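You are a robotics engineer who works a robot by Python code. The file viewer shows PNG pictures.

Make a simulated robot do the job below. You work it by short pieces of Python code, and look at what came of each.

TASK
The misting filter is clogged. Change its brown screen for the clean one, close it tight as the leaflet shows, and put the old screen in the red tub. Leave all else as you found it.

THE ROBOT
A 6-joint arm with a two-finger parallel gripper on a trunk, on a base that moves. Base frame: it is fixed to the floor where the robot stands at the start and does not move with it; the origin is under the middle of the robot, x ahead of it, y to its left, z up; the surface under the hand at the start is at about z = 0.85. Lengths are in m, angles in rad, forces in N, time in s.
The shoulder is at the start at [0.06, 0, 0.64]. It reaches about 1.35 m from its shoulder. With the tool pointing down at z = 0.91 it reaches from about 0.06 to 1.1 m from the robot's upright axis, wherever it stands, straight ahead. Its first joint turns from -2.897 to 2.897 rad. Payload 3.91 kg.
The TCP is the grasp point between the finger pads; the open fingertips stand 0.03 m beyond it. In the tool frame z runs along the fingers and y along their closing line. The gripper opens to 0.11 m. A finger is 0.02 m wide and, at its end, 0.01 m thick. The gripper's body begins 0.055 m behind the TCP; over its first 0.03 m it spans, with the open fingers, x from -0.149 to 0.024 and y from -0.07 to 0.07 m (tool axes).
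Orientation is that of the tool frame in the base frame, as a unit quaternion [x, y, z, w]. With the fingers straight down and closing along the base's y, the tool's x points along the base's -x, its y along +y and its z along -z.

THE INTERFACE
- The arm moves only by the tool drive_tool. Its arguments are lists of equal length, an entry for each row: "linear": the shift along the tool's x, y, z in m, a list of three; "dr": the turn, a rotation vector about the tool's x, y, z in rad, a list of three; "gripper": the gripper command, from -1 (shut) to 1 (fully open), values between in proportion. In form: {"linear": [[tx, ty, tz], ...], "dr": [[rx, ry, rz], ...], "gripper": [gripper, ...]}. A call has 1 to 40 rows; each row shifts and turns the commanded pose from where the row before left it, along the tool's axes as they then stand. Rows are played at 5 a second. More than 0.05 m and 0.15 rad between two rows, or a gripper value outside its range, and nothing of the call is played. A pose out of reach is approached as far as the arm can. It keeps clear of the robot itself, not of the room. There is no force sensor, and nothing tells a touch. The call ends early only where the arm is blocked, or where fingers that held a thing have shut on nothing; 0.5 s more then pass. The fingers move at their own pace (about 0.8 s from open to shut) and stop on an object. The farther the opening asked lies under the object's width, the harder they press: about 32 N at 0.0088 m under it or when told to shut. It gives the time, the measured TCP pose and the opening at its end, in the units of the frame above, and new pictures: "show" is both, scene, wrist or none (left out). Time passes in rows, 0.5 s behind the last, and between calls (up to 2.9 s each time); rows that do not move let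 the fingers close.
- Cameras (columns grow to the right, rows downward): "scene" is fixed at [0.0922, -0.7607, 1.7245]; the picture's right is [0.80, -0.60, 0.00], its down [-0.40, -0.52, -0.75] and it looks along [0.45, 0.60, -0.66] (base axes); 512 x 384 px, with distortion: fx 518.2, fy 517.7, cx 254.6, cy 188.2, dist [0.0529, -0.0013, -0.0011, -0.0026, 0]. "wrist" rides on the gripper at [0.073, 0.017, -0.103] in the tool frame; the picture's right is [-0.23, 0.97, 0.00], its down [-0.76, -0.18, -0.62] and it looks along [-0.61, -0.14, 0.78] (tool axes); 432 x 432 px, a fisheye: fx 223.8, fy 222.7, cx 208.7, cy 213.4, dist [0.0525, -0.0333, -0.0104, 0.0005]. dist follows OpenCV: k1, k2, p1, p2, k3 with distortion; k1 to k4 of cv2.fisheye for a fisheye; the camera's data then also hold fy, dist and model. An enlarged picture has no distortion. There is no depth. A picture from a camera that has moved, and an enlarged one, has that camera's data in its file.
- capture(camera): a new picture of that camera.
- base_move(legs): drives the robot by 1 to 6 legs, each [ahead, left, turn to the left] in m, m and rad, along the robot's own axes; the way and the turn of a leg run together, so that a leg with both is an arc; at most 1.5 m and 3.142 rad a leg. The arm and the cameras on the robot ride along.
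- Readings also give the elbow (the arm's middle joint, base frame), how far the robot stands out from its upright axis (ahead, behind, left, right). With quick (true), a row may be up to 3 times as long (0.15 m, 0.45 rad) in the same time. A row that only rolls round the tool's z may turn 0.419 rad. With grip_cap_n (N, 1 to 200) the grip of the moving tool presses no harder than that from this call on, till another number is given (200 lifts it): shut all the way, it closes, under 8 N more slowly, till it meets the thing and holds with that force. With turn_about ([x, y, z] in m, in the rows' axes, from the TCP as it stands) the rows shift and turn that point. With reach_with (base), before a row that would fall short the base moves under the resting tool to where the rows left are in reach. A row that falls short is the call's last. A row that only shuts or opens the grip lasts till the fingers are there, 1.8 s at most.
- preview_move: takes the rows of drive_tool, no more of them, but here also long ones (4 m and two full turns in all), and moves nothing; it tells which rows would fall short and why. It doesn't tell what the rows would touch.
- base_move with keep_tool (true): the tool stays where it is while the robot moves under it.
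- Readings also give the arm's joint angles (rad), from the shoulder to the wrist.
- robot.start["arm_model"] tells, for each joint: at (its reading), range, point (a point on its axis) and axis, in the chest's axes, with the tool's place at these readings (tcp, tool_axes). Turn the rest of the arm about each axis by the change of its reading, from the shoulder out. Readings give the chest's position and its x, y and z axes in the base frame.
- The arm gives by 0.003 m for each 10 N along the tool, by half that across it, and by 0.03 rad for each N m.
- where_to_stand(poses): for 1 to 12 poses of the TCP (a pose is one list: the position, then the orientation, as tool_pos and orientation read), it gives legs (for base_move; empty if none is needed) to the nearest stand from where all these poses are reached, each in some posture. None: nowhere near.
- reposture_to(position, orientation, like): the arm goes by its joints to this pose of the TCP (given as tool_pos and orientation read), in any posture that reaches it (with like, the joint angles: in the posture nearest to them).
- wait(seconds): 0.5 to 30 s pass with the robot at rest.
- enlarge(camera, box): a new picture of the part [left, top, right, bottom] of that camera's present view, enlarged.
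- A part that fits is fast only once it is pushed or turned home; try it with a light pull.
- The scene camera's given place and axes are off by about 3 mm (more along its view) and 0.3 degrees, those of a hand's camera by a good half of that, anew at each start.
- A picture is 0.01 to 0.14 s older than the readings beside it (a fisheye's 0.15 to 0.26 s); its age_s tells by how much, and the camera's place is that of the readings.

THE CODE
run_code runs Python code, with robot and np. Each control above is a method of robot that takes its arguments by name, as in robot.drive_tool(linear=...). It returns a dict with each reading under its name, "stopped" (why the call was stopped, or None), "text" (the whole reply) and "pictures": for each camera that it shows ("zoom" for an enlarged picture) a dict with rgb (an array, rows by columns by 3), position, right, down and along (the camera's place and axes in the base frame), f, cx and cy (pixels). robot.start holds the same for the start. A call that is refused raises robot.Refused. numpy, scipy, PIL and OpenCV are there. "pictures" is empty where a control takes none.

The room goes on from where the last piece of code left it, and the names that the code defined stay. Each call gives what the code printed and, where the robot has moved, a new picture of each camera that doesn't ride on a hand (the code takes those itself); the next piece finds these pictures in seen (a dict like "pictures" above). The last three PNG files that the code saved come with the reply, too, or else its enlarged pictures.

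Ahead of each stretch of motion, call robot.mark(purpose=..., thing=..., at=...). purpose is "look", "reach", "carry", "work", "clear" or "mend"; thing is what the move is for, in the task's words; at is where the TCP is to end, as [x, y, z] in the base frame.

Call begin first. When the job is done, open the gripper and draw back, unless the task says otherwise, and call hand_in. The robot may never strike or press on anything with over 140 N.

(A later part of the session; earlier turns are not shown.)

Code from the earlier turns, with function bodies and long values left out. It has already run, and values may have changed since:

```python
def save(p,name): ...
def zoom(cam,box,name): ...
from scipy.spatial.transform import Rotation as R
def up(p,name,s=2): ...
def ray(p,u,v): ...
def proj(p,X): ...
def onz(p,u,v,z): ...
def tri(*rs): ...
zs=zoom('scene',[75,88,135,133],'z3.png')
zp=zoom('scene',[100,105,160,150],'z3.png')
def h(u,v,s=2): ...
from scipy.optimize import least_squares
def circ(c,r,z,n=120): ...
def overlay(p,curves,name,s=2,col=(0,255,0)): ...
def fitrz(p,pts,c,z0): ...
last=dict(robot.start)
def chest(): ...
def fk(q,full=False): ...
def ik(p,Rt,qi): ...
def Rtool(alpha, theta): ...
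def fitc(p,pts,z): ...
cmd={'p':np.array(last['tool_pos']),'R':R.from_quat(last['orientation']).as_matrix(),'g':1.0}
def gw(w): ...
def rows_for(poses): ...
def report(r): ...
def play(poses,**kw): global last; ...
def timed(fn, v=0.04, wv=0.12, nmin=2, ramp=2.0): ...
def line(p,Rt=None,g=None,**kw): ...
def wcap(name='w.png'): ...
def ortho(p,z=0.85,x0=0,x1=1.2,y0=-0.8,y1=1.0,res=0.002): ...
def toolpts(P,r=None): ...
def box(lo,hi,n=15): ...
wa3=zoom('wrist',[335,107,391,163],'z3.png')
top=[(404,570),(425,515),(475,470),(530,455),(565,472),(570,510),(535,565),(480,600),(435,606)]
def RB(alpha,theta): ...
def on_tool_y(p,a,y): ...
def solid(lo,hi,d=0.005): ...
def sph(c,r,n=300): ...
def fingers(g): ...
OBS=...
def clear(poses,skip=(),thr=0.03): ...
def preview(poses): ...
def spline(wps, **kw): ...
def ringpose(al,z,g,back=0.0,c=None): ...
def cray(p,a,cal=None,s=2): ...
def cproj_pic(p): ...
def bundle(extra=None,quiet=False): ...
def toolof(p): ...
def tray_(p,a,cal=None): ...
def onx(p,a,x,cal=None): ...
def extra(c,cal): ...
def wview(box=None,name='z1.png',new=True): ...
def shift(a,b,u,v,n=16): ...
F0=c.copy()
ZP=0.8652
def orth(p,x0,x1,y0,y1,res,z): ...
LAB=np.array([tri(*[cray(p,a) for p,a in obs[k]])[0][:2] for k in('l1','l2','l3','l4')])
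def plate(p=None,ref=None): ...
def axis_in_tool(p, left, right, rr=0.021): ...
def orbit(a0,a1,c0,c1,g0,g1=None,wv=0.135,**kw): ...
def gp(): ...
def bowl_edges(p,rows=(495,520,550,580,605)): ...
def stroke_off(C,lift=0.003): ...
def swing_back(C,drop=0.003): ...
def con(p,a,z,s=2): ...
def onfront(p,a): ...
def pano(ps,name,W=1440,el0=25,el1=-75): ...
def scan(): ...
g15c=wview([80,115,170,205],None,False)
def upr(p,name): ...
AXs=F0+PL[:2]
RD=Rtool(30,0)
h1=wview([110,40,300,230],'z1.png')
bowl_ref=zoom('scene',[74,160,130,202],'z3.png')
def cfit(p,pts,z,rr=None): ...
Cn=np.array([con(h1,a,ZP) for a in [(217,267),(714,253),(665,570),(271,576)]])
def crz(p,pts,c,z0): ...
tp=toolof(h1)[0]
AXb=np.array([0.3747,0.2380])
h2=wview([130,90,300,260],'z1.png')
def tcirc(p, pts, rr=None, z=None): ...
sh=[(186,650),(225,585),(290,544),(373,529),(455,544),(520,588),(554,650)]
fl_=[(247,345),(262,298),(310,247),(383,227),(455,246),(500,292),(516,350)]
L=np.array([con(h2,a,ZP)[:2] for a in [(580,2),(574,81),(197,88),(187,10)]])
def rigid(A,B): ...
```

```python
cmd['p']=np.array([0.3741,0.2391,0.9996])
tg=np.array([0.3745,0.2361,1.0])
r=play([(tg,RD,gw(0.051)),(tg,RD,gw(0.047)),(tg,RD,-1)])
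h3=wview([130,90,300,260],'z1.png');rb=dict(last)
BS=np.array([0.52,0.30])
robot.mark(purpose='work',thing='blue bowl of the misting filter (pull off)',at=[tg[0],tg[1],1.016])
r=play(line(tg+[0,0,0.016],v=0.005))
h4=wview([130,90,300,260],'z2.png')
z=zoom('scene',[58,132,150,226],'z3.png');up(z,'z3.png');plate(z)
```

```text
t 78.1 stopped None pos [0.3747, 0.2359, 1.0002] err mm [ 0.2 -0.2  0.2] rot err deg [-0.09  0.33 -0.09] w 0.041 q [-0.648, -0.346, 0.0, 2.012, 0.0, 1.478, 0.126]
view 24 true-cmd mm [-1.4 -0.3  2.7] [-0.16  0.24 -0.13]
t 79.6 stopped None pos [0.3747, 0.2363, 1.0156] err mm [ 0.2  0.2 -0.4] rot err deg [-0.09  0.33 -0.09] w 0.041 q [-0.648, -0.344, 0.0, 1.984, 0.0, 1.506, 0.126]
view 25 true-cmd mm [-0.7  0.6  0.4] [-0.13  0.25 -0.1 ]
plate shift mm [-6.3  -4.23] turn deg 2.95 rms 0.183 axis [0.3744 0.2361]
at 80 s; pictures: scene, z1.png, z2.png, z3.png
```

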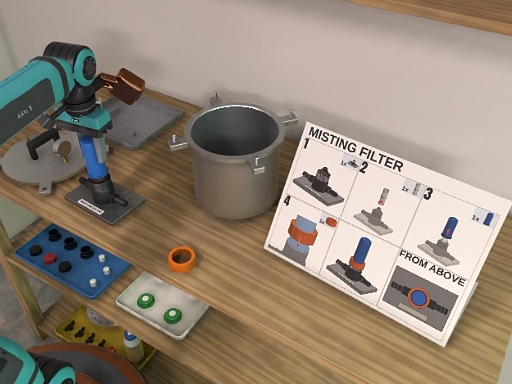

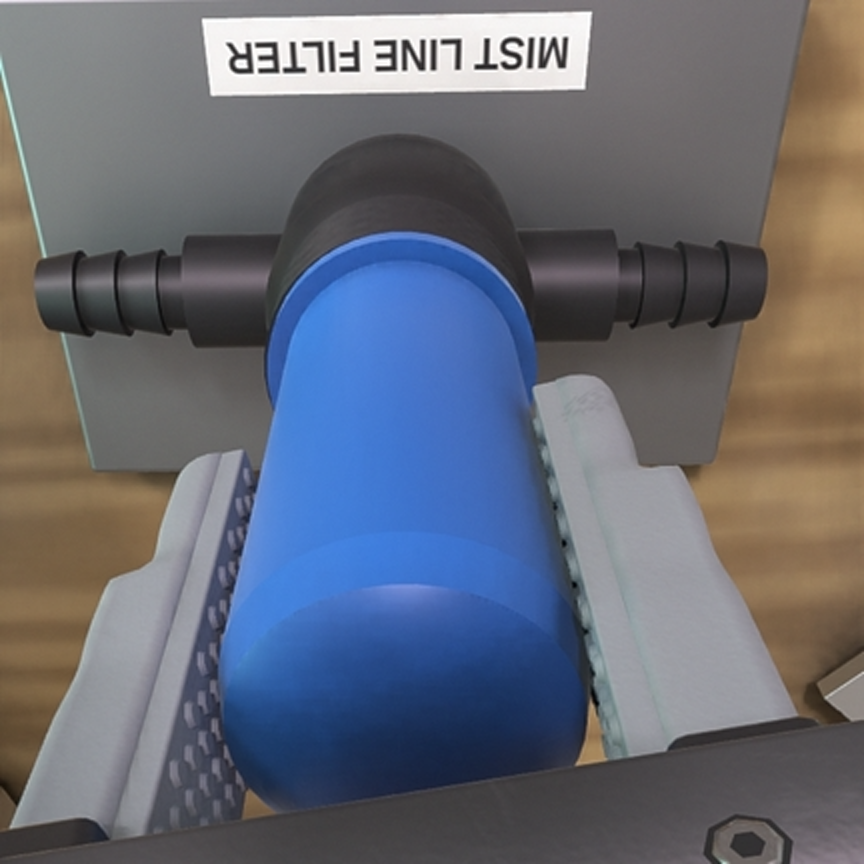

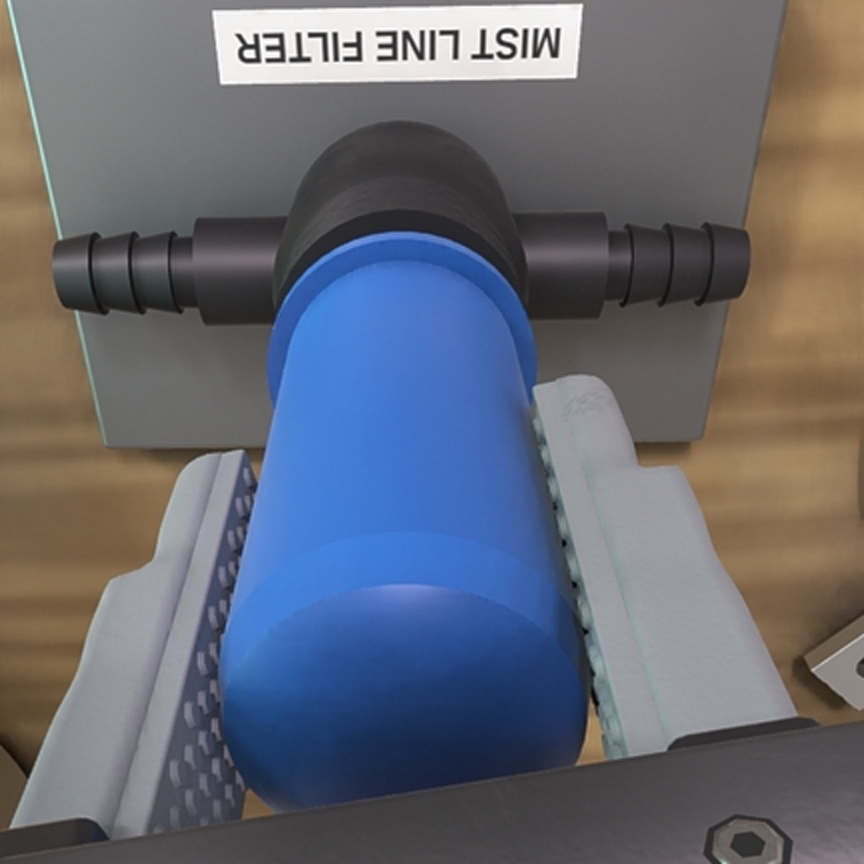

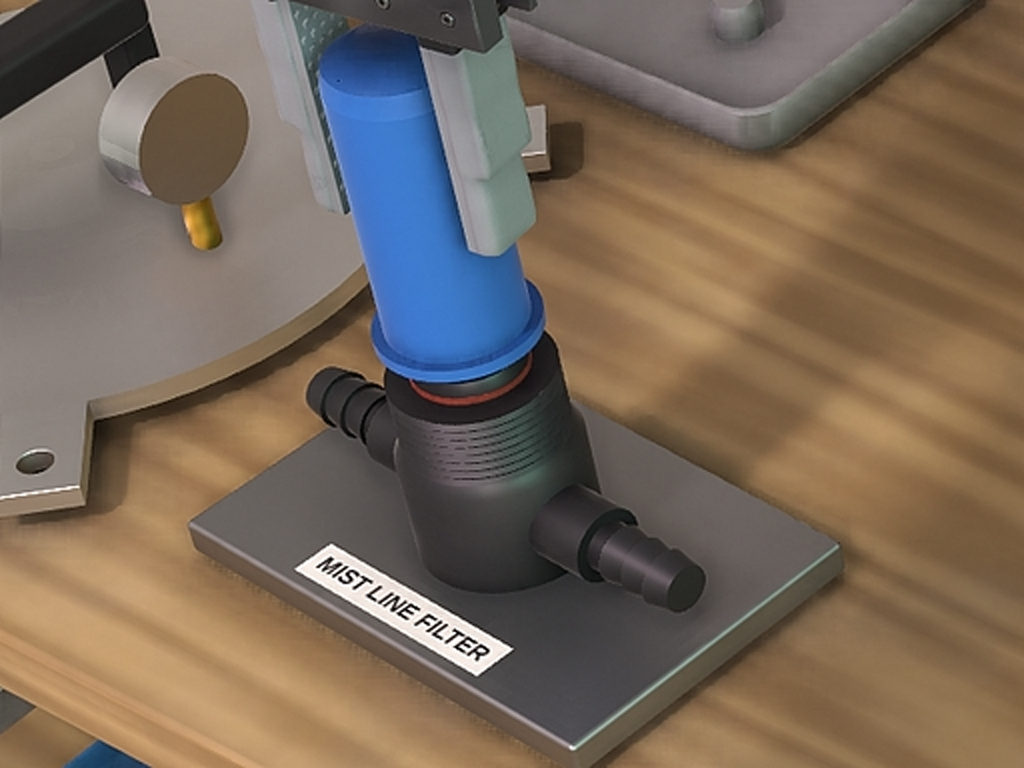

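```python
robot.mark(purpose='carry',thing='blue bowl of the misting filter',at=[BS[0],BS[1],0.924])
OBS['bowl']=(AXs[0],AXs[1],0.015,1.012)
P=spline([(tg+[0,0,0.125],RD,-1),([BS[0],BS[1],1.09],RD,-1),([BS[0],BS[1],0.934],RD,-1)],v=0.03,rad=0.025);clear(P)
print(np.array([p[0] for p in P]).round(3))
P+=[(np.array([BS[0],BS[1],z]),RD,-1) for z in (0.929,0.926,0.9243)]
r=play(P)
h5=wview([130,90,300,260],'z1.png');h5f=wview(None,'z2.png',False)
z=zoom('scene',[58,112,190,226],'z3.png');up(z,'z3.png');plate()
```

```text
clearance {('fingers', 'bowl'): (-0.0149, 0)}
[[0.374 0.236 1.023]
 [0.374 0.236 1.045]
 [0.374 0.236 1.074]
 [0.375 0.236 1.104]
 [0.392 0.244 1.12 ]
 [0.418 0.255 1.114]
 [0.444 0.267 1.108]
 [0.47  0.278 1.102]
 [0.496 0.29  1.096]
 [0.517 0.299 1.08 ]
 [0.52  0.3   1.051]
 [0.52  0.3   1.022]
 [0.52  0.3   0.992]
 [0.52  0.3   0.963]
 [0.52  0.3   0.941]
 [0.52  0.3   0.934]]
t 83.7 stopped None pos [0.5178, 0.3012, 0.9238] err mm [-2.2  1.2 -0.5] rot err deg [-0.31  0.27 -0.09] w 0.041 q [-0.583, -0.065, 0.0, 1.911, -0.002, 1.3, 0.061]
view 26 true-cmd mm [-2.1  1.3 -0.5] [-0.22  0.21 -0.07]
plate shift mm [-6.3  -4.23] turn deg 2.95 rms 0.183 axis [0.3744 0.2361]
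at 84 s; pictures: scene, z1.png, z2.png, z3.png
```

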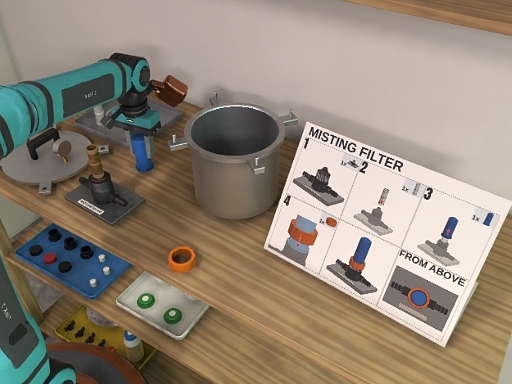

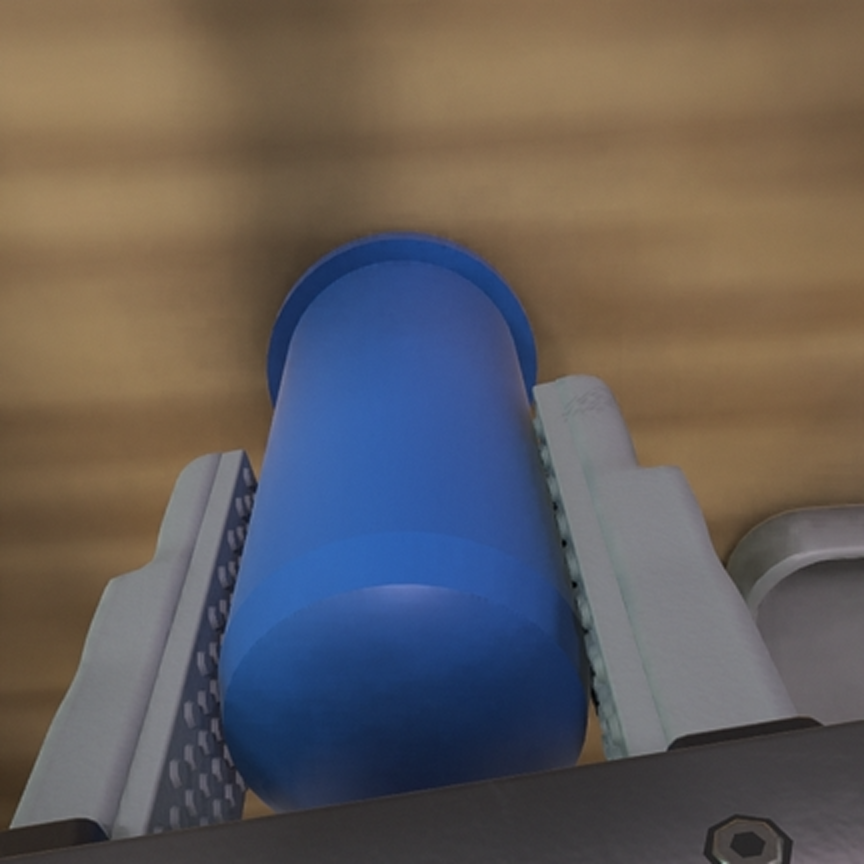

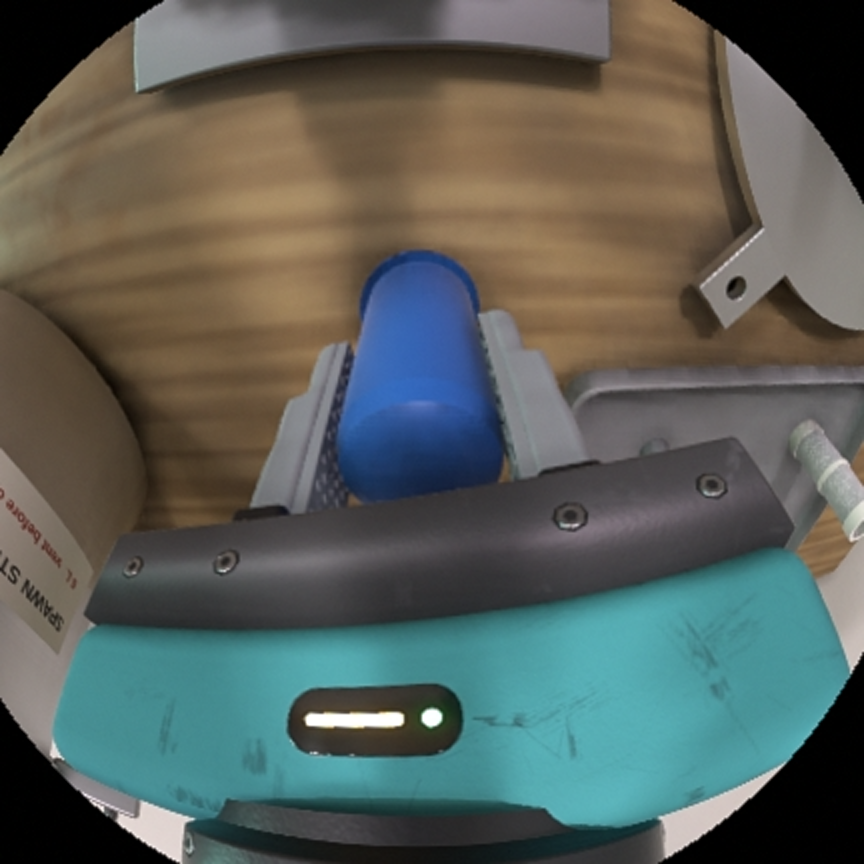

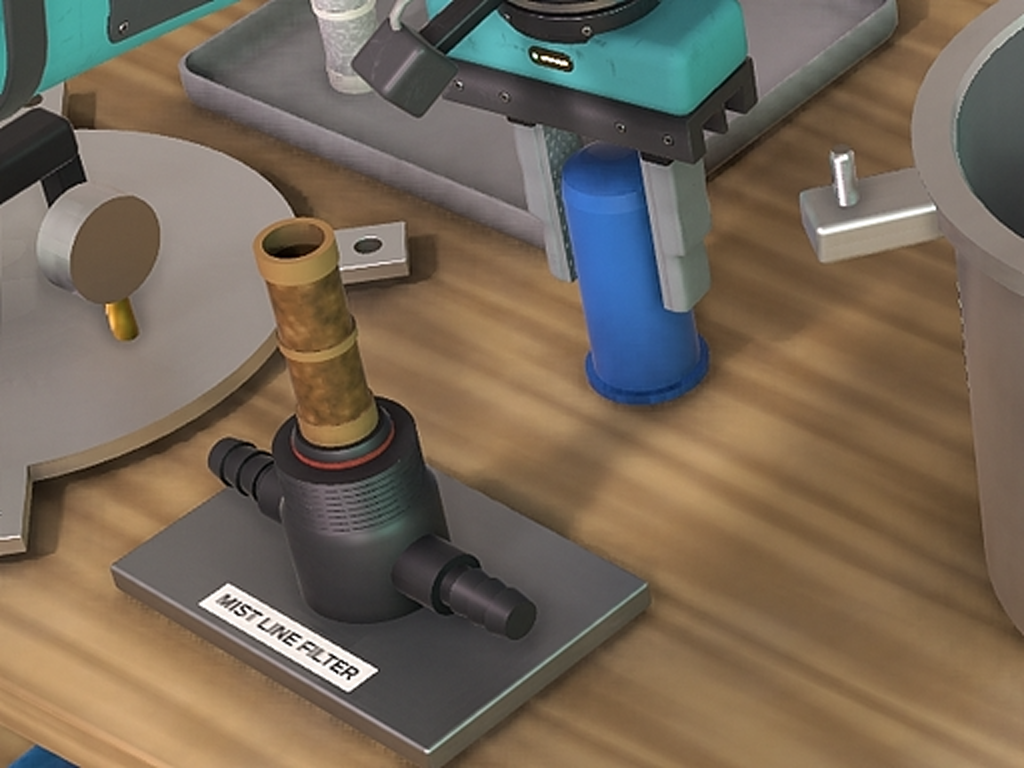

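```python
SB=[66,138,126,192]
scr_ref=zoom('scene',SB,'z1.png');up(scr_ref,'z1.png')
h5p=wview([300,195,356,245],'z2.png',False)
h5s=wview([385,200,432,280],'z3.png',False)
```

```text
at 84 s; pictures: z1.png, z2.png, z3.png
```

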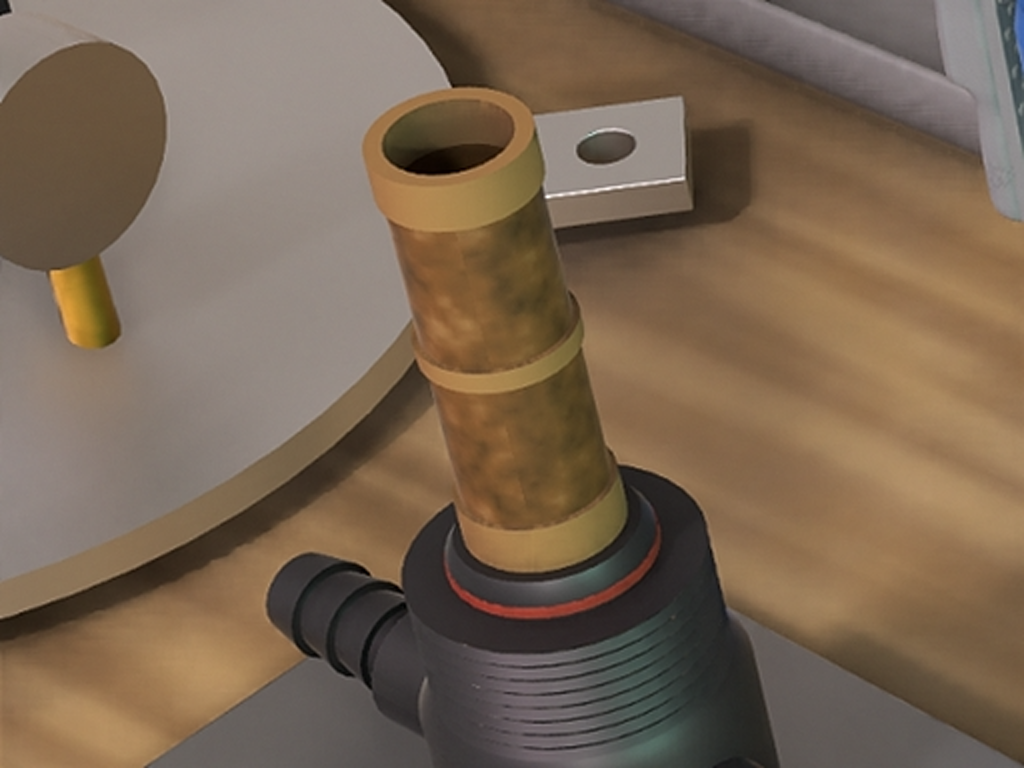

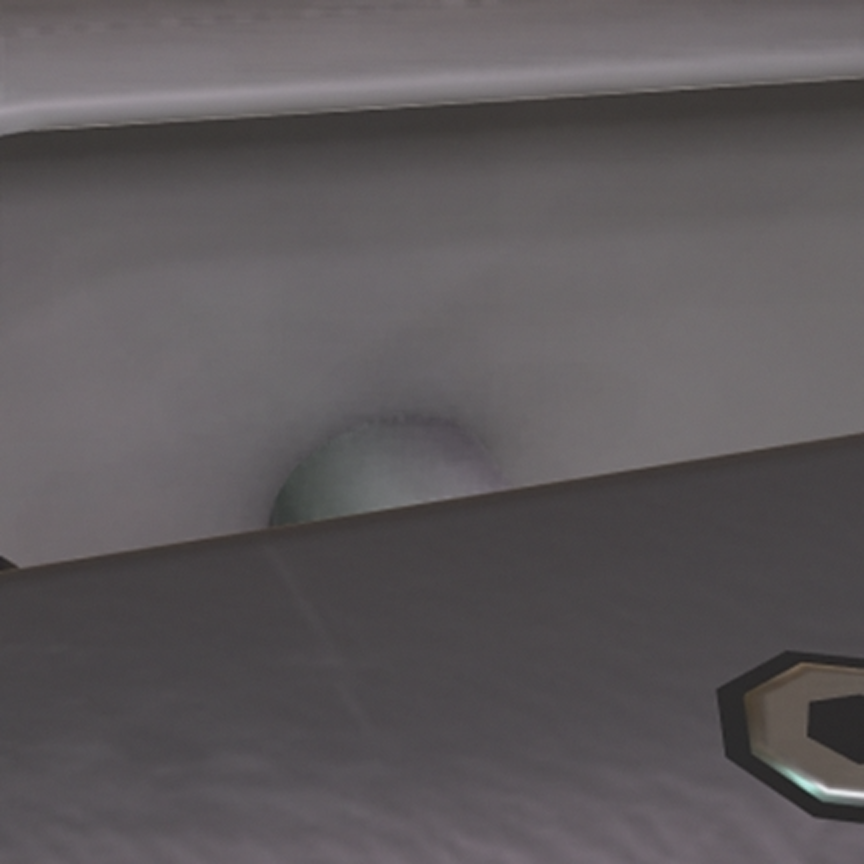

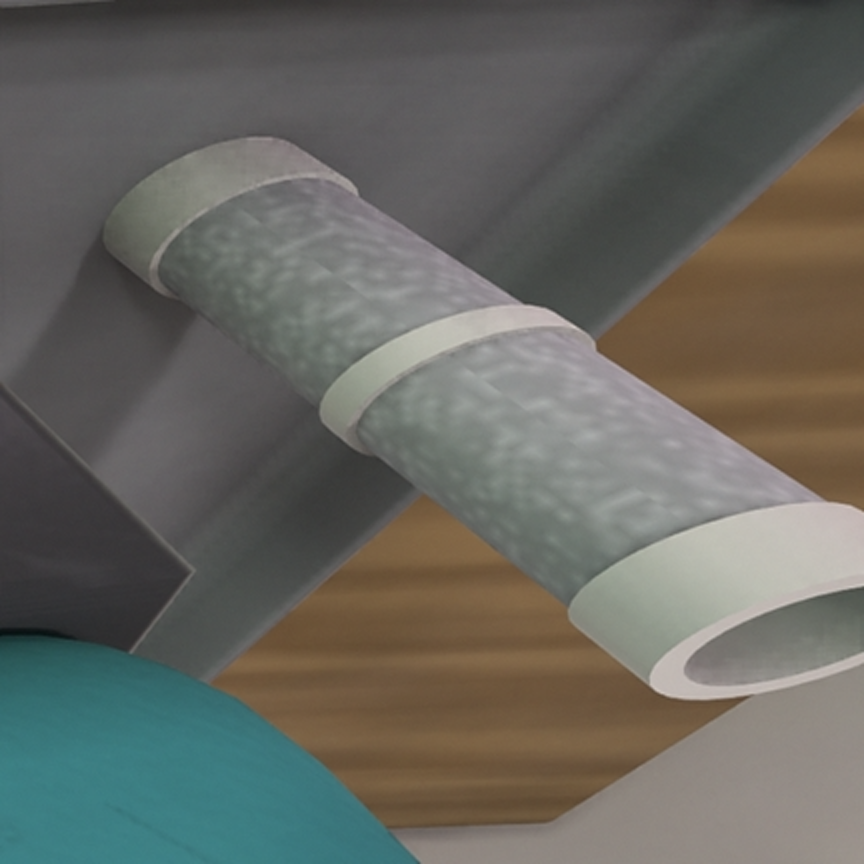

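```python
print('old top',crz(scr_ref,[(363,146),(378,171),(430,185),(490,173),(528,146),(535,122),(510,95),(465,87),(405,101)],AXs,1.0))
print('old top inner',crz(scr_ref,[(383,145),(398,166),(440,175),(490,161),(514,130),(500,107),(460,98),(410,112)],AXs,1.0))
print('old bottom',crz(scr_ref,[(468,549),(492,568),(530,574),(575,565),(612,545),(627,520)],AXs,0.94))
print('thread top',crz(scr_ref,[(403,570),(420,615),(470,645),(545,652),(620,632),(685,588),(707,530),(680,487)],AXs,0.93))
def mcirc(views,x0):
    def f(x): return [np.linalg.norm(con(p,a,x[2])[:2]-x[:2])-x[3] for p,pts in views for a in pts]
    s=least_squares(f,x0,x_scale=1e-3);return s.x,round(float(np.abs(s.fun).max()),5)
print('clean top',mcirc([(wa3,top),(zs,[(281,210),(300,180),(370,161),(430,172),(443,195),(420,226),(360,244),(300,235)]),(h5s,[(650,681),(680,640),(750,603),(830,580),(700,700),(780,690),(850,668)])],[0.516,0.573,0.925,0.014]))
print('clean bottom',mcirc([(wa3,[(160,452),(172,410),(205,376),(250,359)]),(zs,[(375,620),(405,637),(450,640),(500,625),(528,597)]),(h5s,[(103,232),(130,190),(190,153),(260,137)])],[0.516,0.573,0.856,0.014]))
up(zp,'z1.png');up(g15c,'z2.png')
```

```text
old top (array([0.0134, 1.0169]), 0.00021)
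old top inner (array([0.0103, 1.0168]), 0.00027)
old bottom (array([0.0135, 0.9365]), 0.00022)
thread top (array([0.025 , 0.9291]), 0.00039)
clean top (array([0.5141, 0.5645, 0.9325, 0.0138]), 0.00105)
clean bottom (array([0.5136, 0.5632, 0.8528, 0.0134]), 0.00089)
at 84 s; pictures: z1.png, z2.png
```

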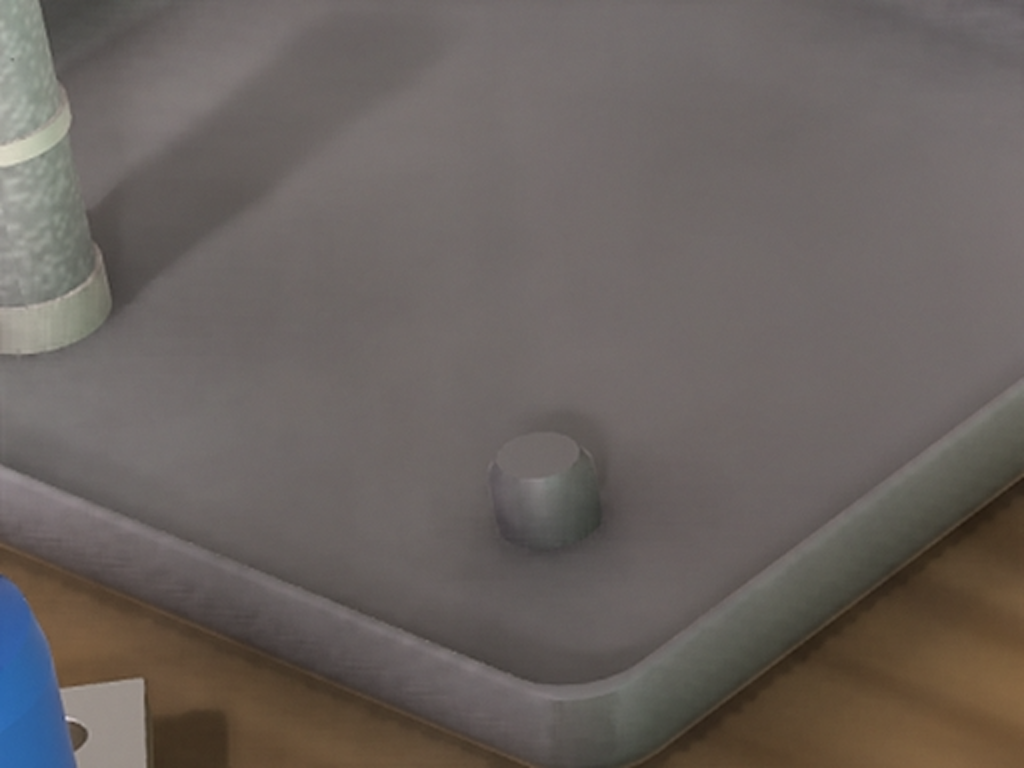

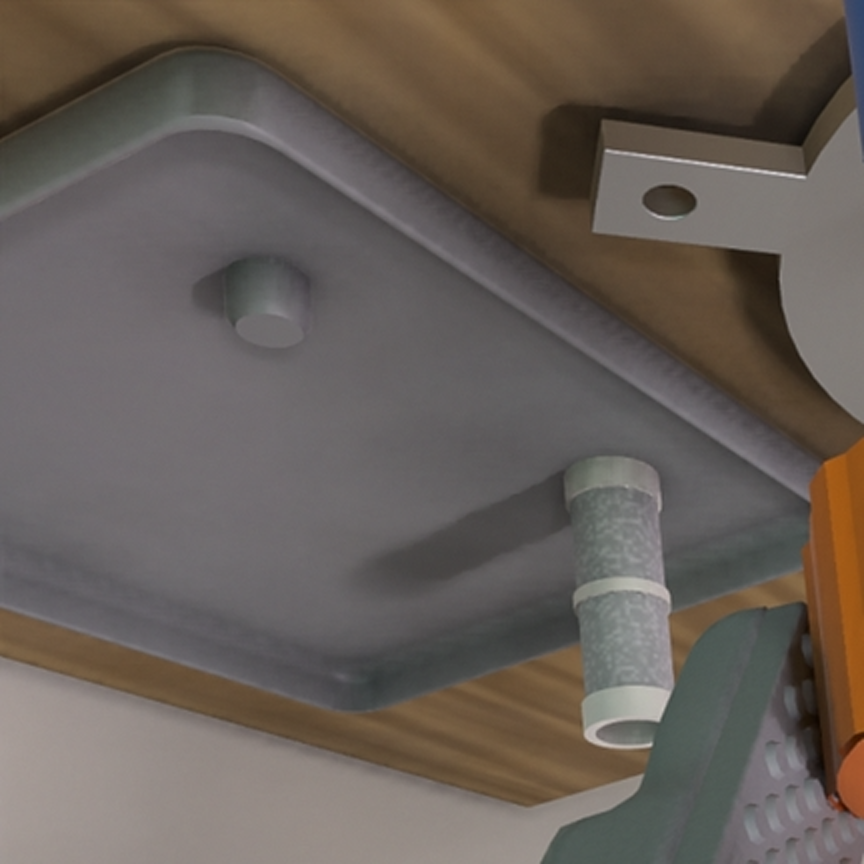

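```python
print('peg top',mcirc([(zp,[(496,459),(507,473),(535,478),(565,469),(580,451),(568,436),(542,432),(510,441)]),(g15c,[(235,329),(248,316),(270,314),(295,321),(304,334),(290,346),(268,348),(245,341)])],[0.55,0.45,0.867,0.007]))
print('peg base',mcirc([(zp,[(499,528),(520,546),(548,550),(580,543),(601,522)]),(g15c,[(226,272),(245,258),(268,255),(295,263),(310,282)]),(h5p,[(272,515),(300,462),(350,424),(410,414),(465,432),(498,475)])],[0.55,0.45,0.853,0.009]))
ZB=0.8513;OBS['bench']=(0,0,5,ZB)
r=play([(cmd['p']+[0,0,-0.0018],RD,-1),(cmd['p']+[0,0,-0.002],RD,-1),(cmd['p']+[0,0,-0.002],RD,-1)])
h5b=wview([130,90,300,260],None)
robot.mark(purpose='clear',thing='blue bowl of the misting filter',at=(cmd['p']+[0,0,0.08]).tolist())
r=play([(cmd['p'],RD,gw(0.06))])
h6=wview([130,90,300,260],None);BOWLPOSE=cmd['p'].copy()
print([shift(h5b,h6,*uv,n=16) for uv in [(400,584),(400,240)]])
OBS['bowl2']=(0.517,0.301,0.0212,0.955);OBS['bowl']=(AXs[0],AXs[1],0.0136,1.017)
robot.mark(purpose='reach',thing='brown screen',at=[AXs[0],AXs[1],1.005])
P=spline([(cmd['p']+[0,0,0.125],RD,gw(0.058)),([AXs[0],AXs[1],1.085],RD,gw(0.052)),([AXs[0],AXs[1],1.03],RD,gw(0.048))],v=0.035,rad=0.04);clear(P)
r=play(P)
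k1=wview([130,90,300,260],'z1.png')
```

```text
peg top (array([0.5491, 0.4322, 0.8808, 0.0068]), 0.00136)
peg base (array([0.5548, 0.4459, 0.8577, 0.0089]), 0.00159)
t 84.5 stopped None pos [0.5189, 0.3007, 0.922] err mm [-1.1  0.7 -0.3] rot err deg [-0.28  0.16 -0.2 ] w 0.041 q [-0.583, -0.065, 0.0, 1.911, -0.002, 1.297, 0.061]
view 27 true-cmd mm [-1.   0.3  0.7] [-0.24  0.31 -0.04]
t 85.2 stopped None pos [0.5197, 0.3018, 0.9212] err mm [-0.3  1.8 -1.1] rot err deg [-0.31  0.27 -0.2 ] w 0.0598 q [-0.583, -0.063, 0.0, 1.913, -0.002, 1.297, 0.061]
view 28 true-cmd mm [-1.4  1.5 -0.7] [-0.29  0.33 -0.11]
[(array([0.47, 1.41]), 0.994), (array([ 0.35, -0.05]), 0.999)]
clearance {('fingers', 'bowl2'): (0.0061, 2), ('fingers', 'bowl'): (0.0104, 11)}
t 88.1 stopped None pos [0.3729, 0.2361, 1.0304] err mm [-1.5 -0.   0.4] rot err deg [-0.28  0.16 -0.2 ] w 0.0471 q [-0.648, -0.346, 0.0, 1.958, -0.003, 1.531, 0.127]
view 29 true-cmd mm [-1.1  0.6  0.8] [-0.3   0.12 -0.17]
at 88 s; pictures: scene, z1.png
```

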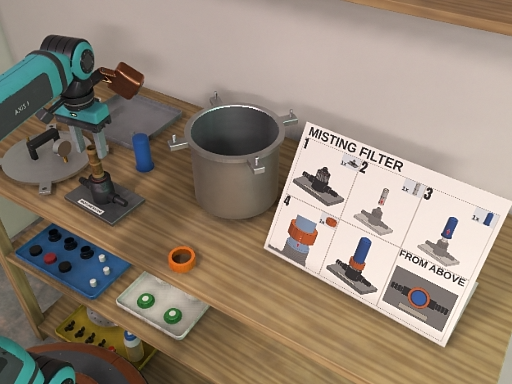

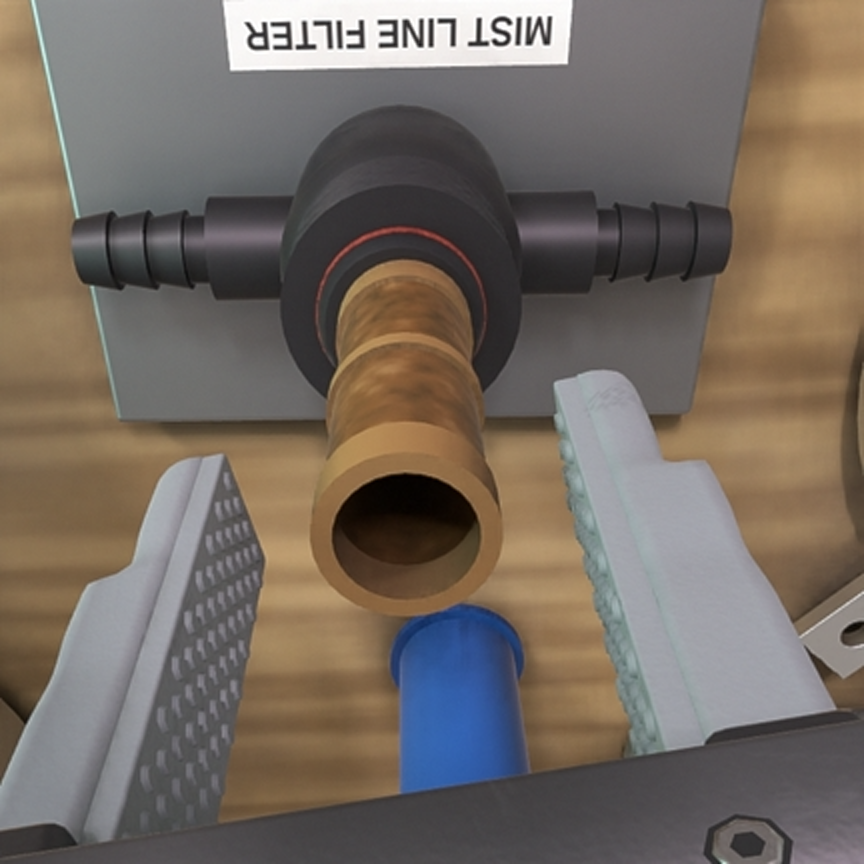

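```python
def tcirc(p,pts,rr=None,z=None,z0=0.0):
    rs=[tray_(p,a) for a in pts]
    def f(x):
        zz=x[2] if z is None else z;r_=rr if z is None else x[2]
        return [np.linalg.norm((o+d*(zz-o[2])/d[2])[:2]-x[:2])-r_ for o,d in rs]
    s=least_squares(f,[1e-4,1e-4,z0+1e-4 if z is None else 0.015],bounds=([-0.03,-0.03,-0.05],[0.03,0.03,0.25]),x_scale=1e-3,gtol=1e-14,ftol=1e-14,xtol=1e-14);return np.round(s.x*1000,2),round(float(np.abs(s.fun).max()*1000),2)
tp_=[(310,535),(335,477),(406,452),(476,477),(502,535),(476,592),(406,616),(337,592)]
print(tcirc(k1,tp_,rr=0.0135),tcirc(k1,tp_,z=0.0135))
th_=[(281,300),(300,240),(345,198),(402,185),(460,199),(503,240),(521,300),(505,362),(298,362)]
print(tcirc(k1,th_,rr=0.025,z0=0.1),tcirc(k1,th_,z=0.1013))
print('bowl foot',cfit(k1,[(391,660),(408,622),(457,604),(505,622),(524,660)],ZB+0.003))
for z in (0.866,0.868,0.87): print(z,con(zp,(538,455),z),con(g15c,(269,331),z))
for z in (0.853,): print(cfit(zp,[(499,528),(520,546),(548,550),(580,543),(601,522)],z,0.009),cfit(g15c,[(226,272),(245,258),(268,255),(295,263),(310,282)],z,0.009),cfit(h5p,[(272,515),(300,462),(350,424),(410,414),(465,432),(498,475)],z))
```

```text
(array([-1.81,  0.36, 14.56]), 0.17) (array([-1.15,  0.5 , 13.38]), 0.17)
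(array([ -1.81,  -0.07, 102.38]), 0.16) (array([-1.42,  0.02, 24.87]), 0.16)
bowl foot (array([0.5173, 0.301 , 0.0244]), 0.00072)
0.866 [0.5573 0.4519 0.866 ] [0.5597 0.4544 0.866 ]
0.868 [0.5562 0.4491 0.868 ] [0.5582 0.4515 0.868 ]
0.87 [0.5551 0.4463 0.87  ] [0.5568 0.4486 0.87  ]
(array([0.5574, 0.4514]), 0.00038) (array([0.5586, 0.4534]), 0.00051) (array([0.5575, 0.4506, 0.0094]), 0.00067)
at 88 s; pictures: none, as the robot has not moved
```

```python
cmd['p']=np.array([AXs[0]-0.0011,AXs[1]-0.0008,1.0305]);cmd['R']=R.from_rotvec(np.radians([-0.25,0.2,-0.12])).as_matrix()@cmd['R']
tg=np.array([AXs[0],AXs[1],0.997])
r=play(line(tg,RD,gw(0.036),v=0.02)+[(tg,RD,gw(0.033))])
r=play([(tg,RD,-1)],grip_cap_n=20)
k2=wview([130,90,300,260],'z1.png')
robot.mark(purpose='work',thing='brown screen (pull off the spigot)',at=(tg+[0,0,0.03]).tolist())
r=play([(tg+[0,0,z],RD,-1) for z in (0.002,0.006,0.011,0.017,0.024,0.03)])
k3=wview([130,90,300,260],'z2.png')
ks3=zoom('scene',SB,'z3.png');up(ks3,'z3.png');plate()
```

```text
t 89.8 stopped None pos [0.3751, 0.2363, 0.9968] err mm [ 0.7  0.2 -0.2] rot err deg [0.11 0.03 0.49] w 0.0335 q [-0.648, -0.346, 0.0, 2.019, 0.0, 1.464, 0.117]
t 90.7 stopped None pos [0.3755, 0.2364, 0.9969] err mm [ 1.1  0.3 -0.1] rot err deg [0.   0.   0.49] w 0.0258 q [-0.648, -0.344, 0.0, 2.019, 0.0, 1.466, 0.117]
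view 30 true-cmd mm [0.6 2.4 0.6] [ 0.1  -0.08  0.48]
t 92.3 stopped None pos [0.3742, 0.2369, 1.026] err mm [-0.2  0.8 -1. ] rot err deg [0.   0.   0.49] w 0.0256 q [-0.648, -0.344, 0.0, 1.965, 0.0, 1.52, 0.117]
view 31 true-cmd mm [-0.8  0.7 -0.5] [-0.04 -0.04  0.51]
plate shift mm [-6.3  -4.23] turn deg 2.95 rms 0.182 axis [0.3744 0.2361]
at 92 s; pictures: scene, z1.png, z2.png, z3.png
```

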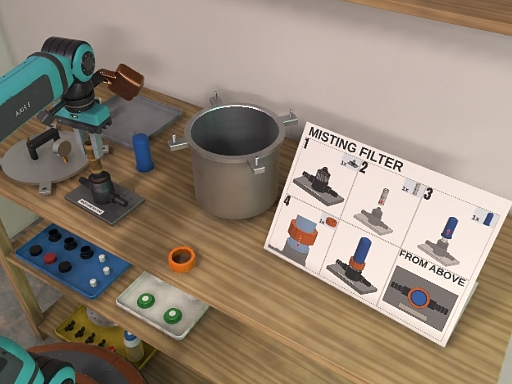

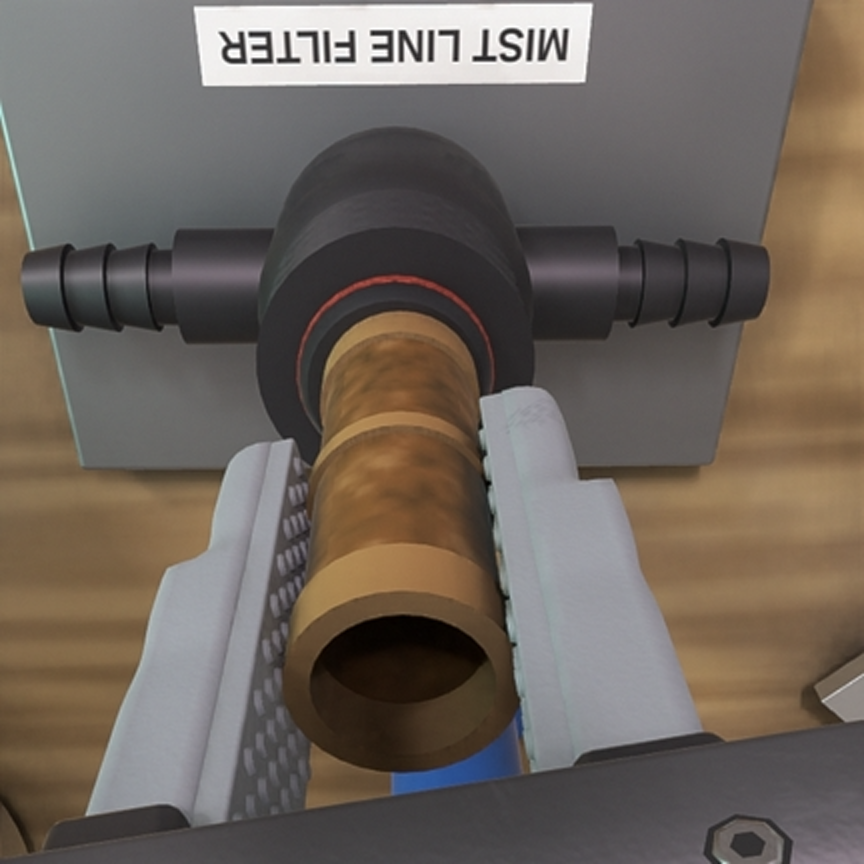

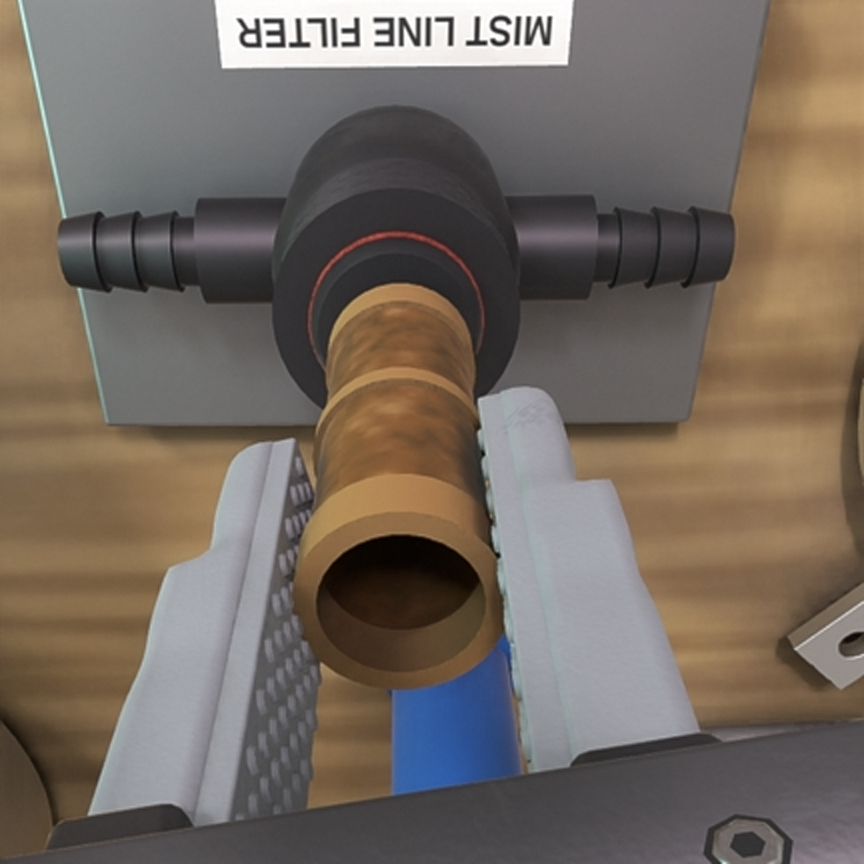

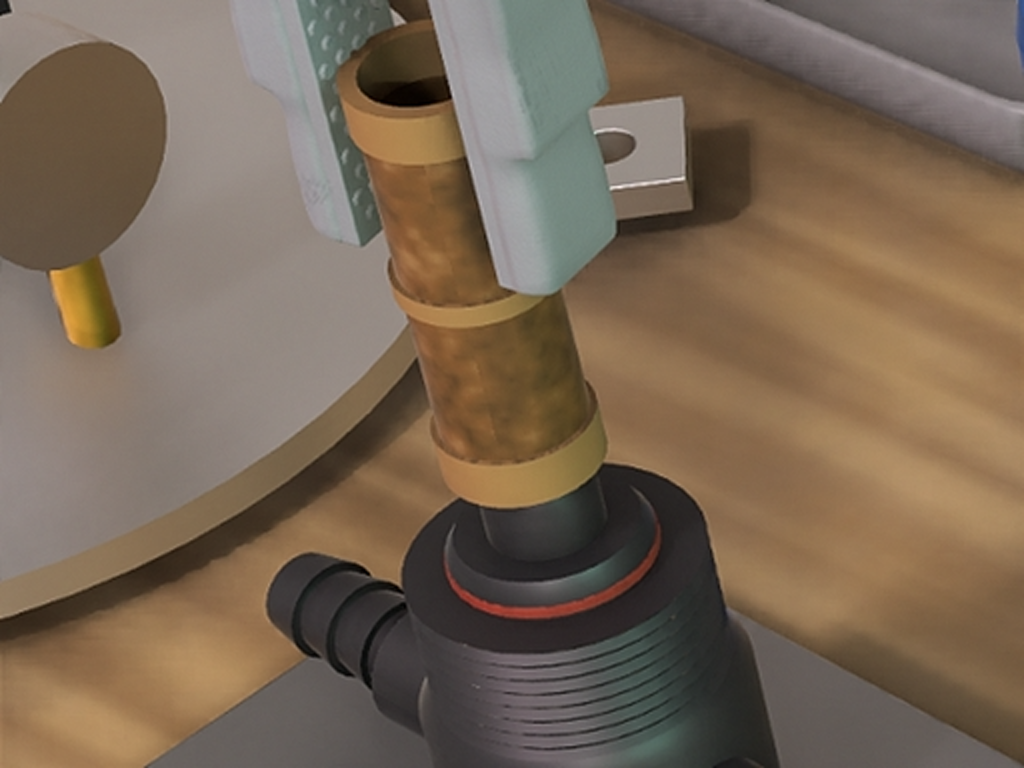

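```python
print(tcirc(k2,[(283,678),(315,618),(402,591),(488,618),(519,680),(488,743),(402,772),(316,743)],rr=0.0135))
print(tcirc(k3,[(294,598),(322,539),(400,513),(476,538),(505,598),(477,662),(400,689),(323,662)],rr=0.0135))
print(crz(ks3,[(443,478),(468,500),(510,508),(555,498),(592,477),(606,450)],AXs,0.95))
r=play([(cmd['p'],RD,-1)]+[(cmd['p']+[0,0,z],RD,-1) for z in (0.003,0.009,0.017,0.025)],grip_cap_n=200)
k4=wview([130,90,300,260],'z2.png')
ks4=zoom('scene',SB,'z3.png');up(ks4,'z3.png');plate()
```

```text
(array([ -0.94,  -0.2 , -17.63]), 0.2)
(array([-0.62, -0.3 , -2.63]), 0.33)
(array([0.0137, 0.9512]), 0.00119)
t 93.9 stopped None pos [0.3745, 0.2361, 1.0518] err mm [ 0.1 -0.  -0.2] rot err deg [ 0.45 -0.35  0.49] w 0.025 q [-0.644, -0.344, 0.0, 1.918, 0.003, 1.559, 0.113]
view 32 true-cmd mm [ 0.3  0.1 -0.1] [ 0.47 -0.21  0.39]
plate shift mm [-6.3  -4.23] turn deg 2.95 rms 0.181 axis [0.3744 0.2361]
at 94 s; pictures: scene, z2.png, z3.png
```

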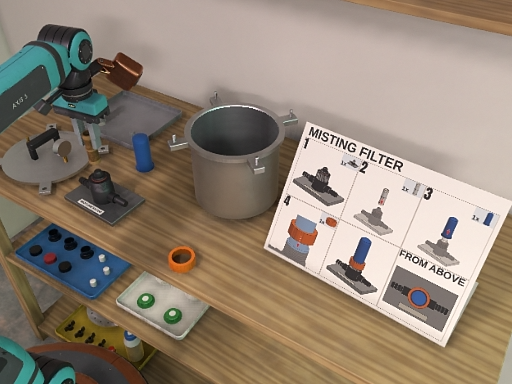

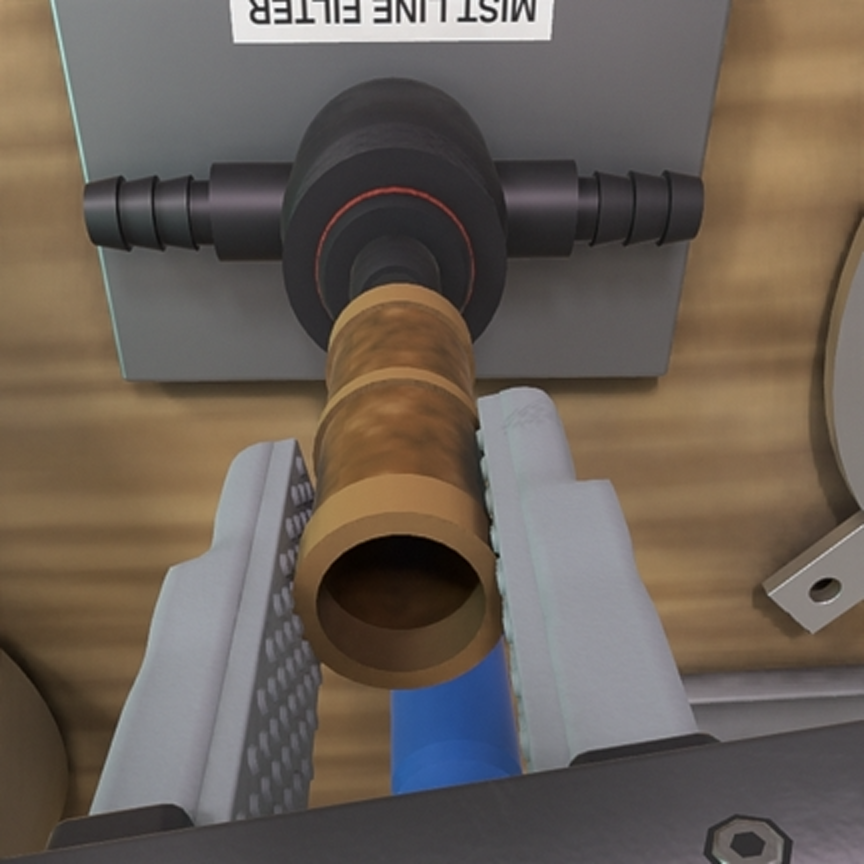

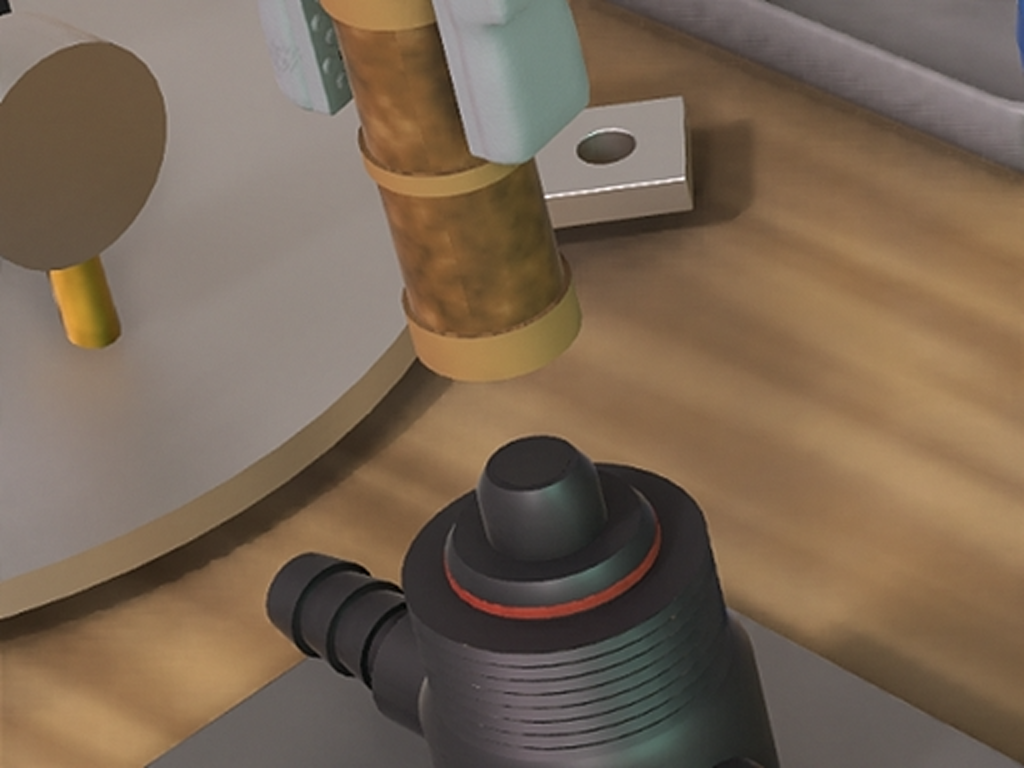

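```python
print('spigot top',crz(ks4,[(485,470),(497,485),(525,490),(558,480),(577,458),(565,440),(535,436),(500,448)],AXs,0.95))
PEG=np.array([0.5577,0.4513]);OBS['screen']=(0.514,0.564,0.0136,0.933);OBS['bowl']=(AXs[0],AXs[1],0.011,0.954)
robot.mark(purpose='carry',thing='brown screen (park on the tray peg)',at=[PEG[0],PEG[1],0.929])
cmd['R']=R.from_rotvec(np.radians([0.15,-0.1,0.25])).as_matrix()@cmd['R']
P=spline([([PEG[0]-0.02,PEG[1]-0.015,1.045],RD,-1),([PEG[0],PEG[1],0.99],RD,-1),([PEG[0],PEG[1],0.957],RD,-1)],v=0.035,rad=0.04);clear(P)
r=play(P)
k5=wview([130,90,300,260],'z1.png')
k5c=wview([280,70,400,190],'z2.png',False)
ks5=zoom('scene',[85,88,165,148],'z3.png');up(ks5,'z3.png')
```

```text
spigot top (array([0.0073, 0.9494]), 0.00033)
clearance {}
t 97.3 stopped None pos [0.5586, 0.4527, 0.9571] err mm [0.9 1.4 0.1] rot err deg [ 0.11  0.03 -0.09] w 0.025 q [-0.738, 0.131, 0.0, 1.628, 0.0, 1.379, 0.216]
view 33 true-cmd mm [ 1.3  1.8 -0.6] [ 0.01  0.05 -0.1 ]
at 97 s; pictures: scene, z1.png, z2.png, z3.png
```

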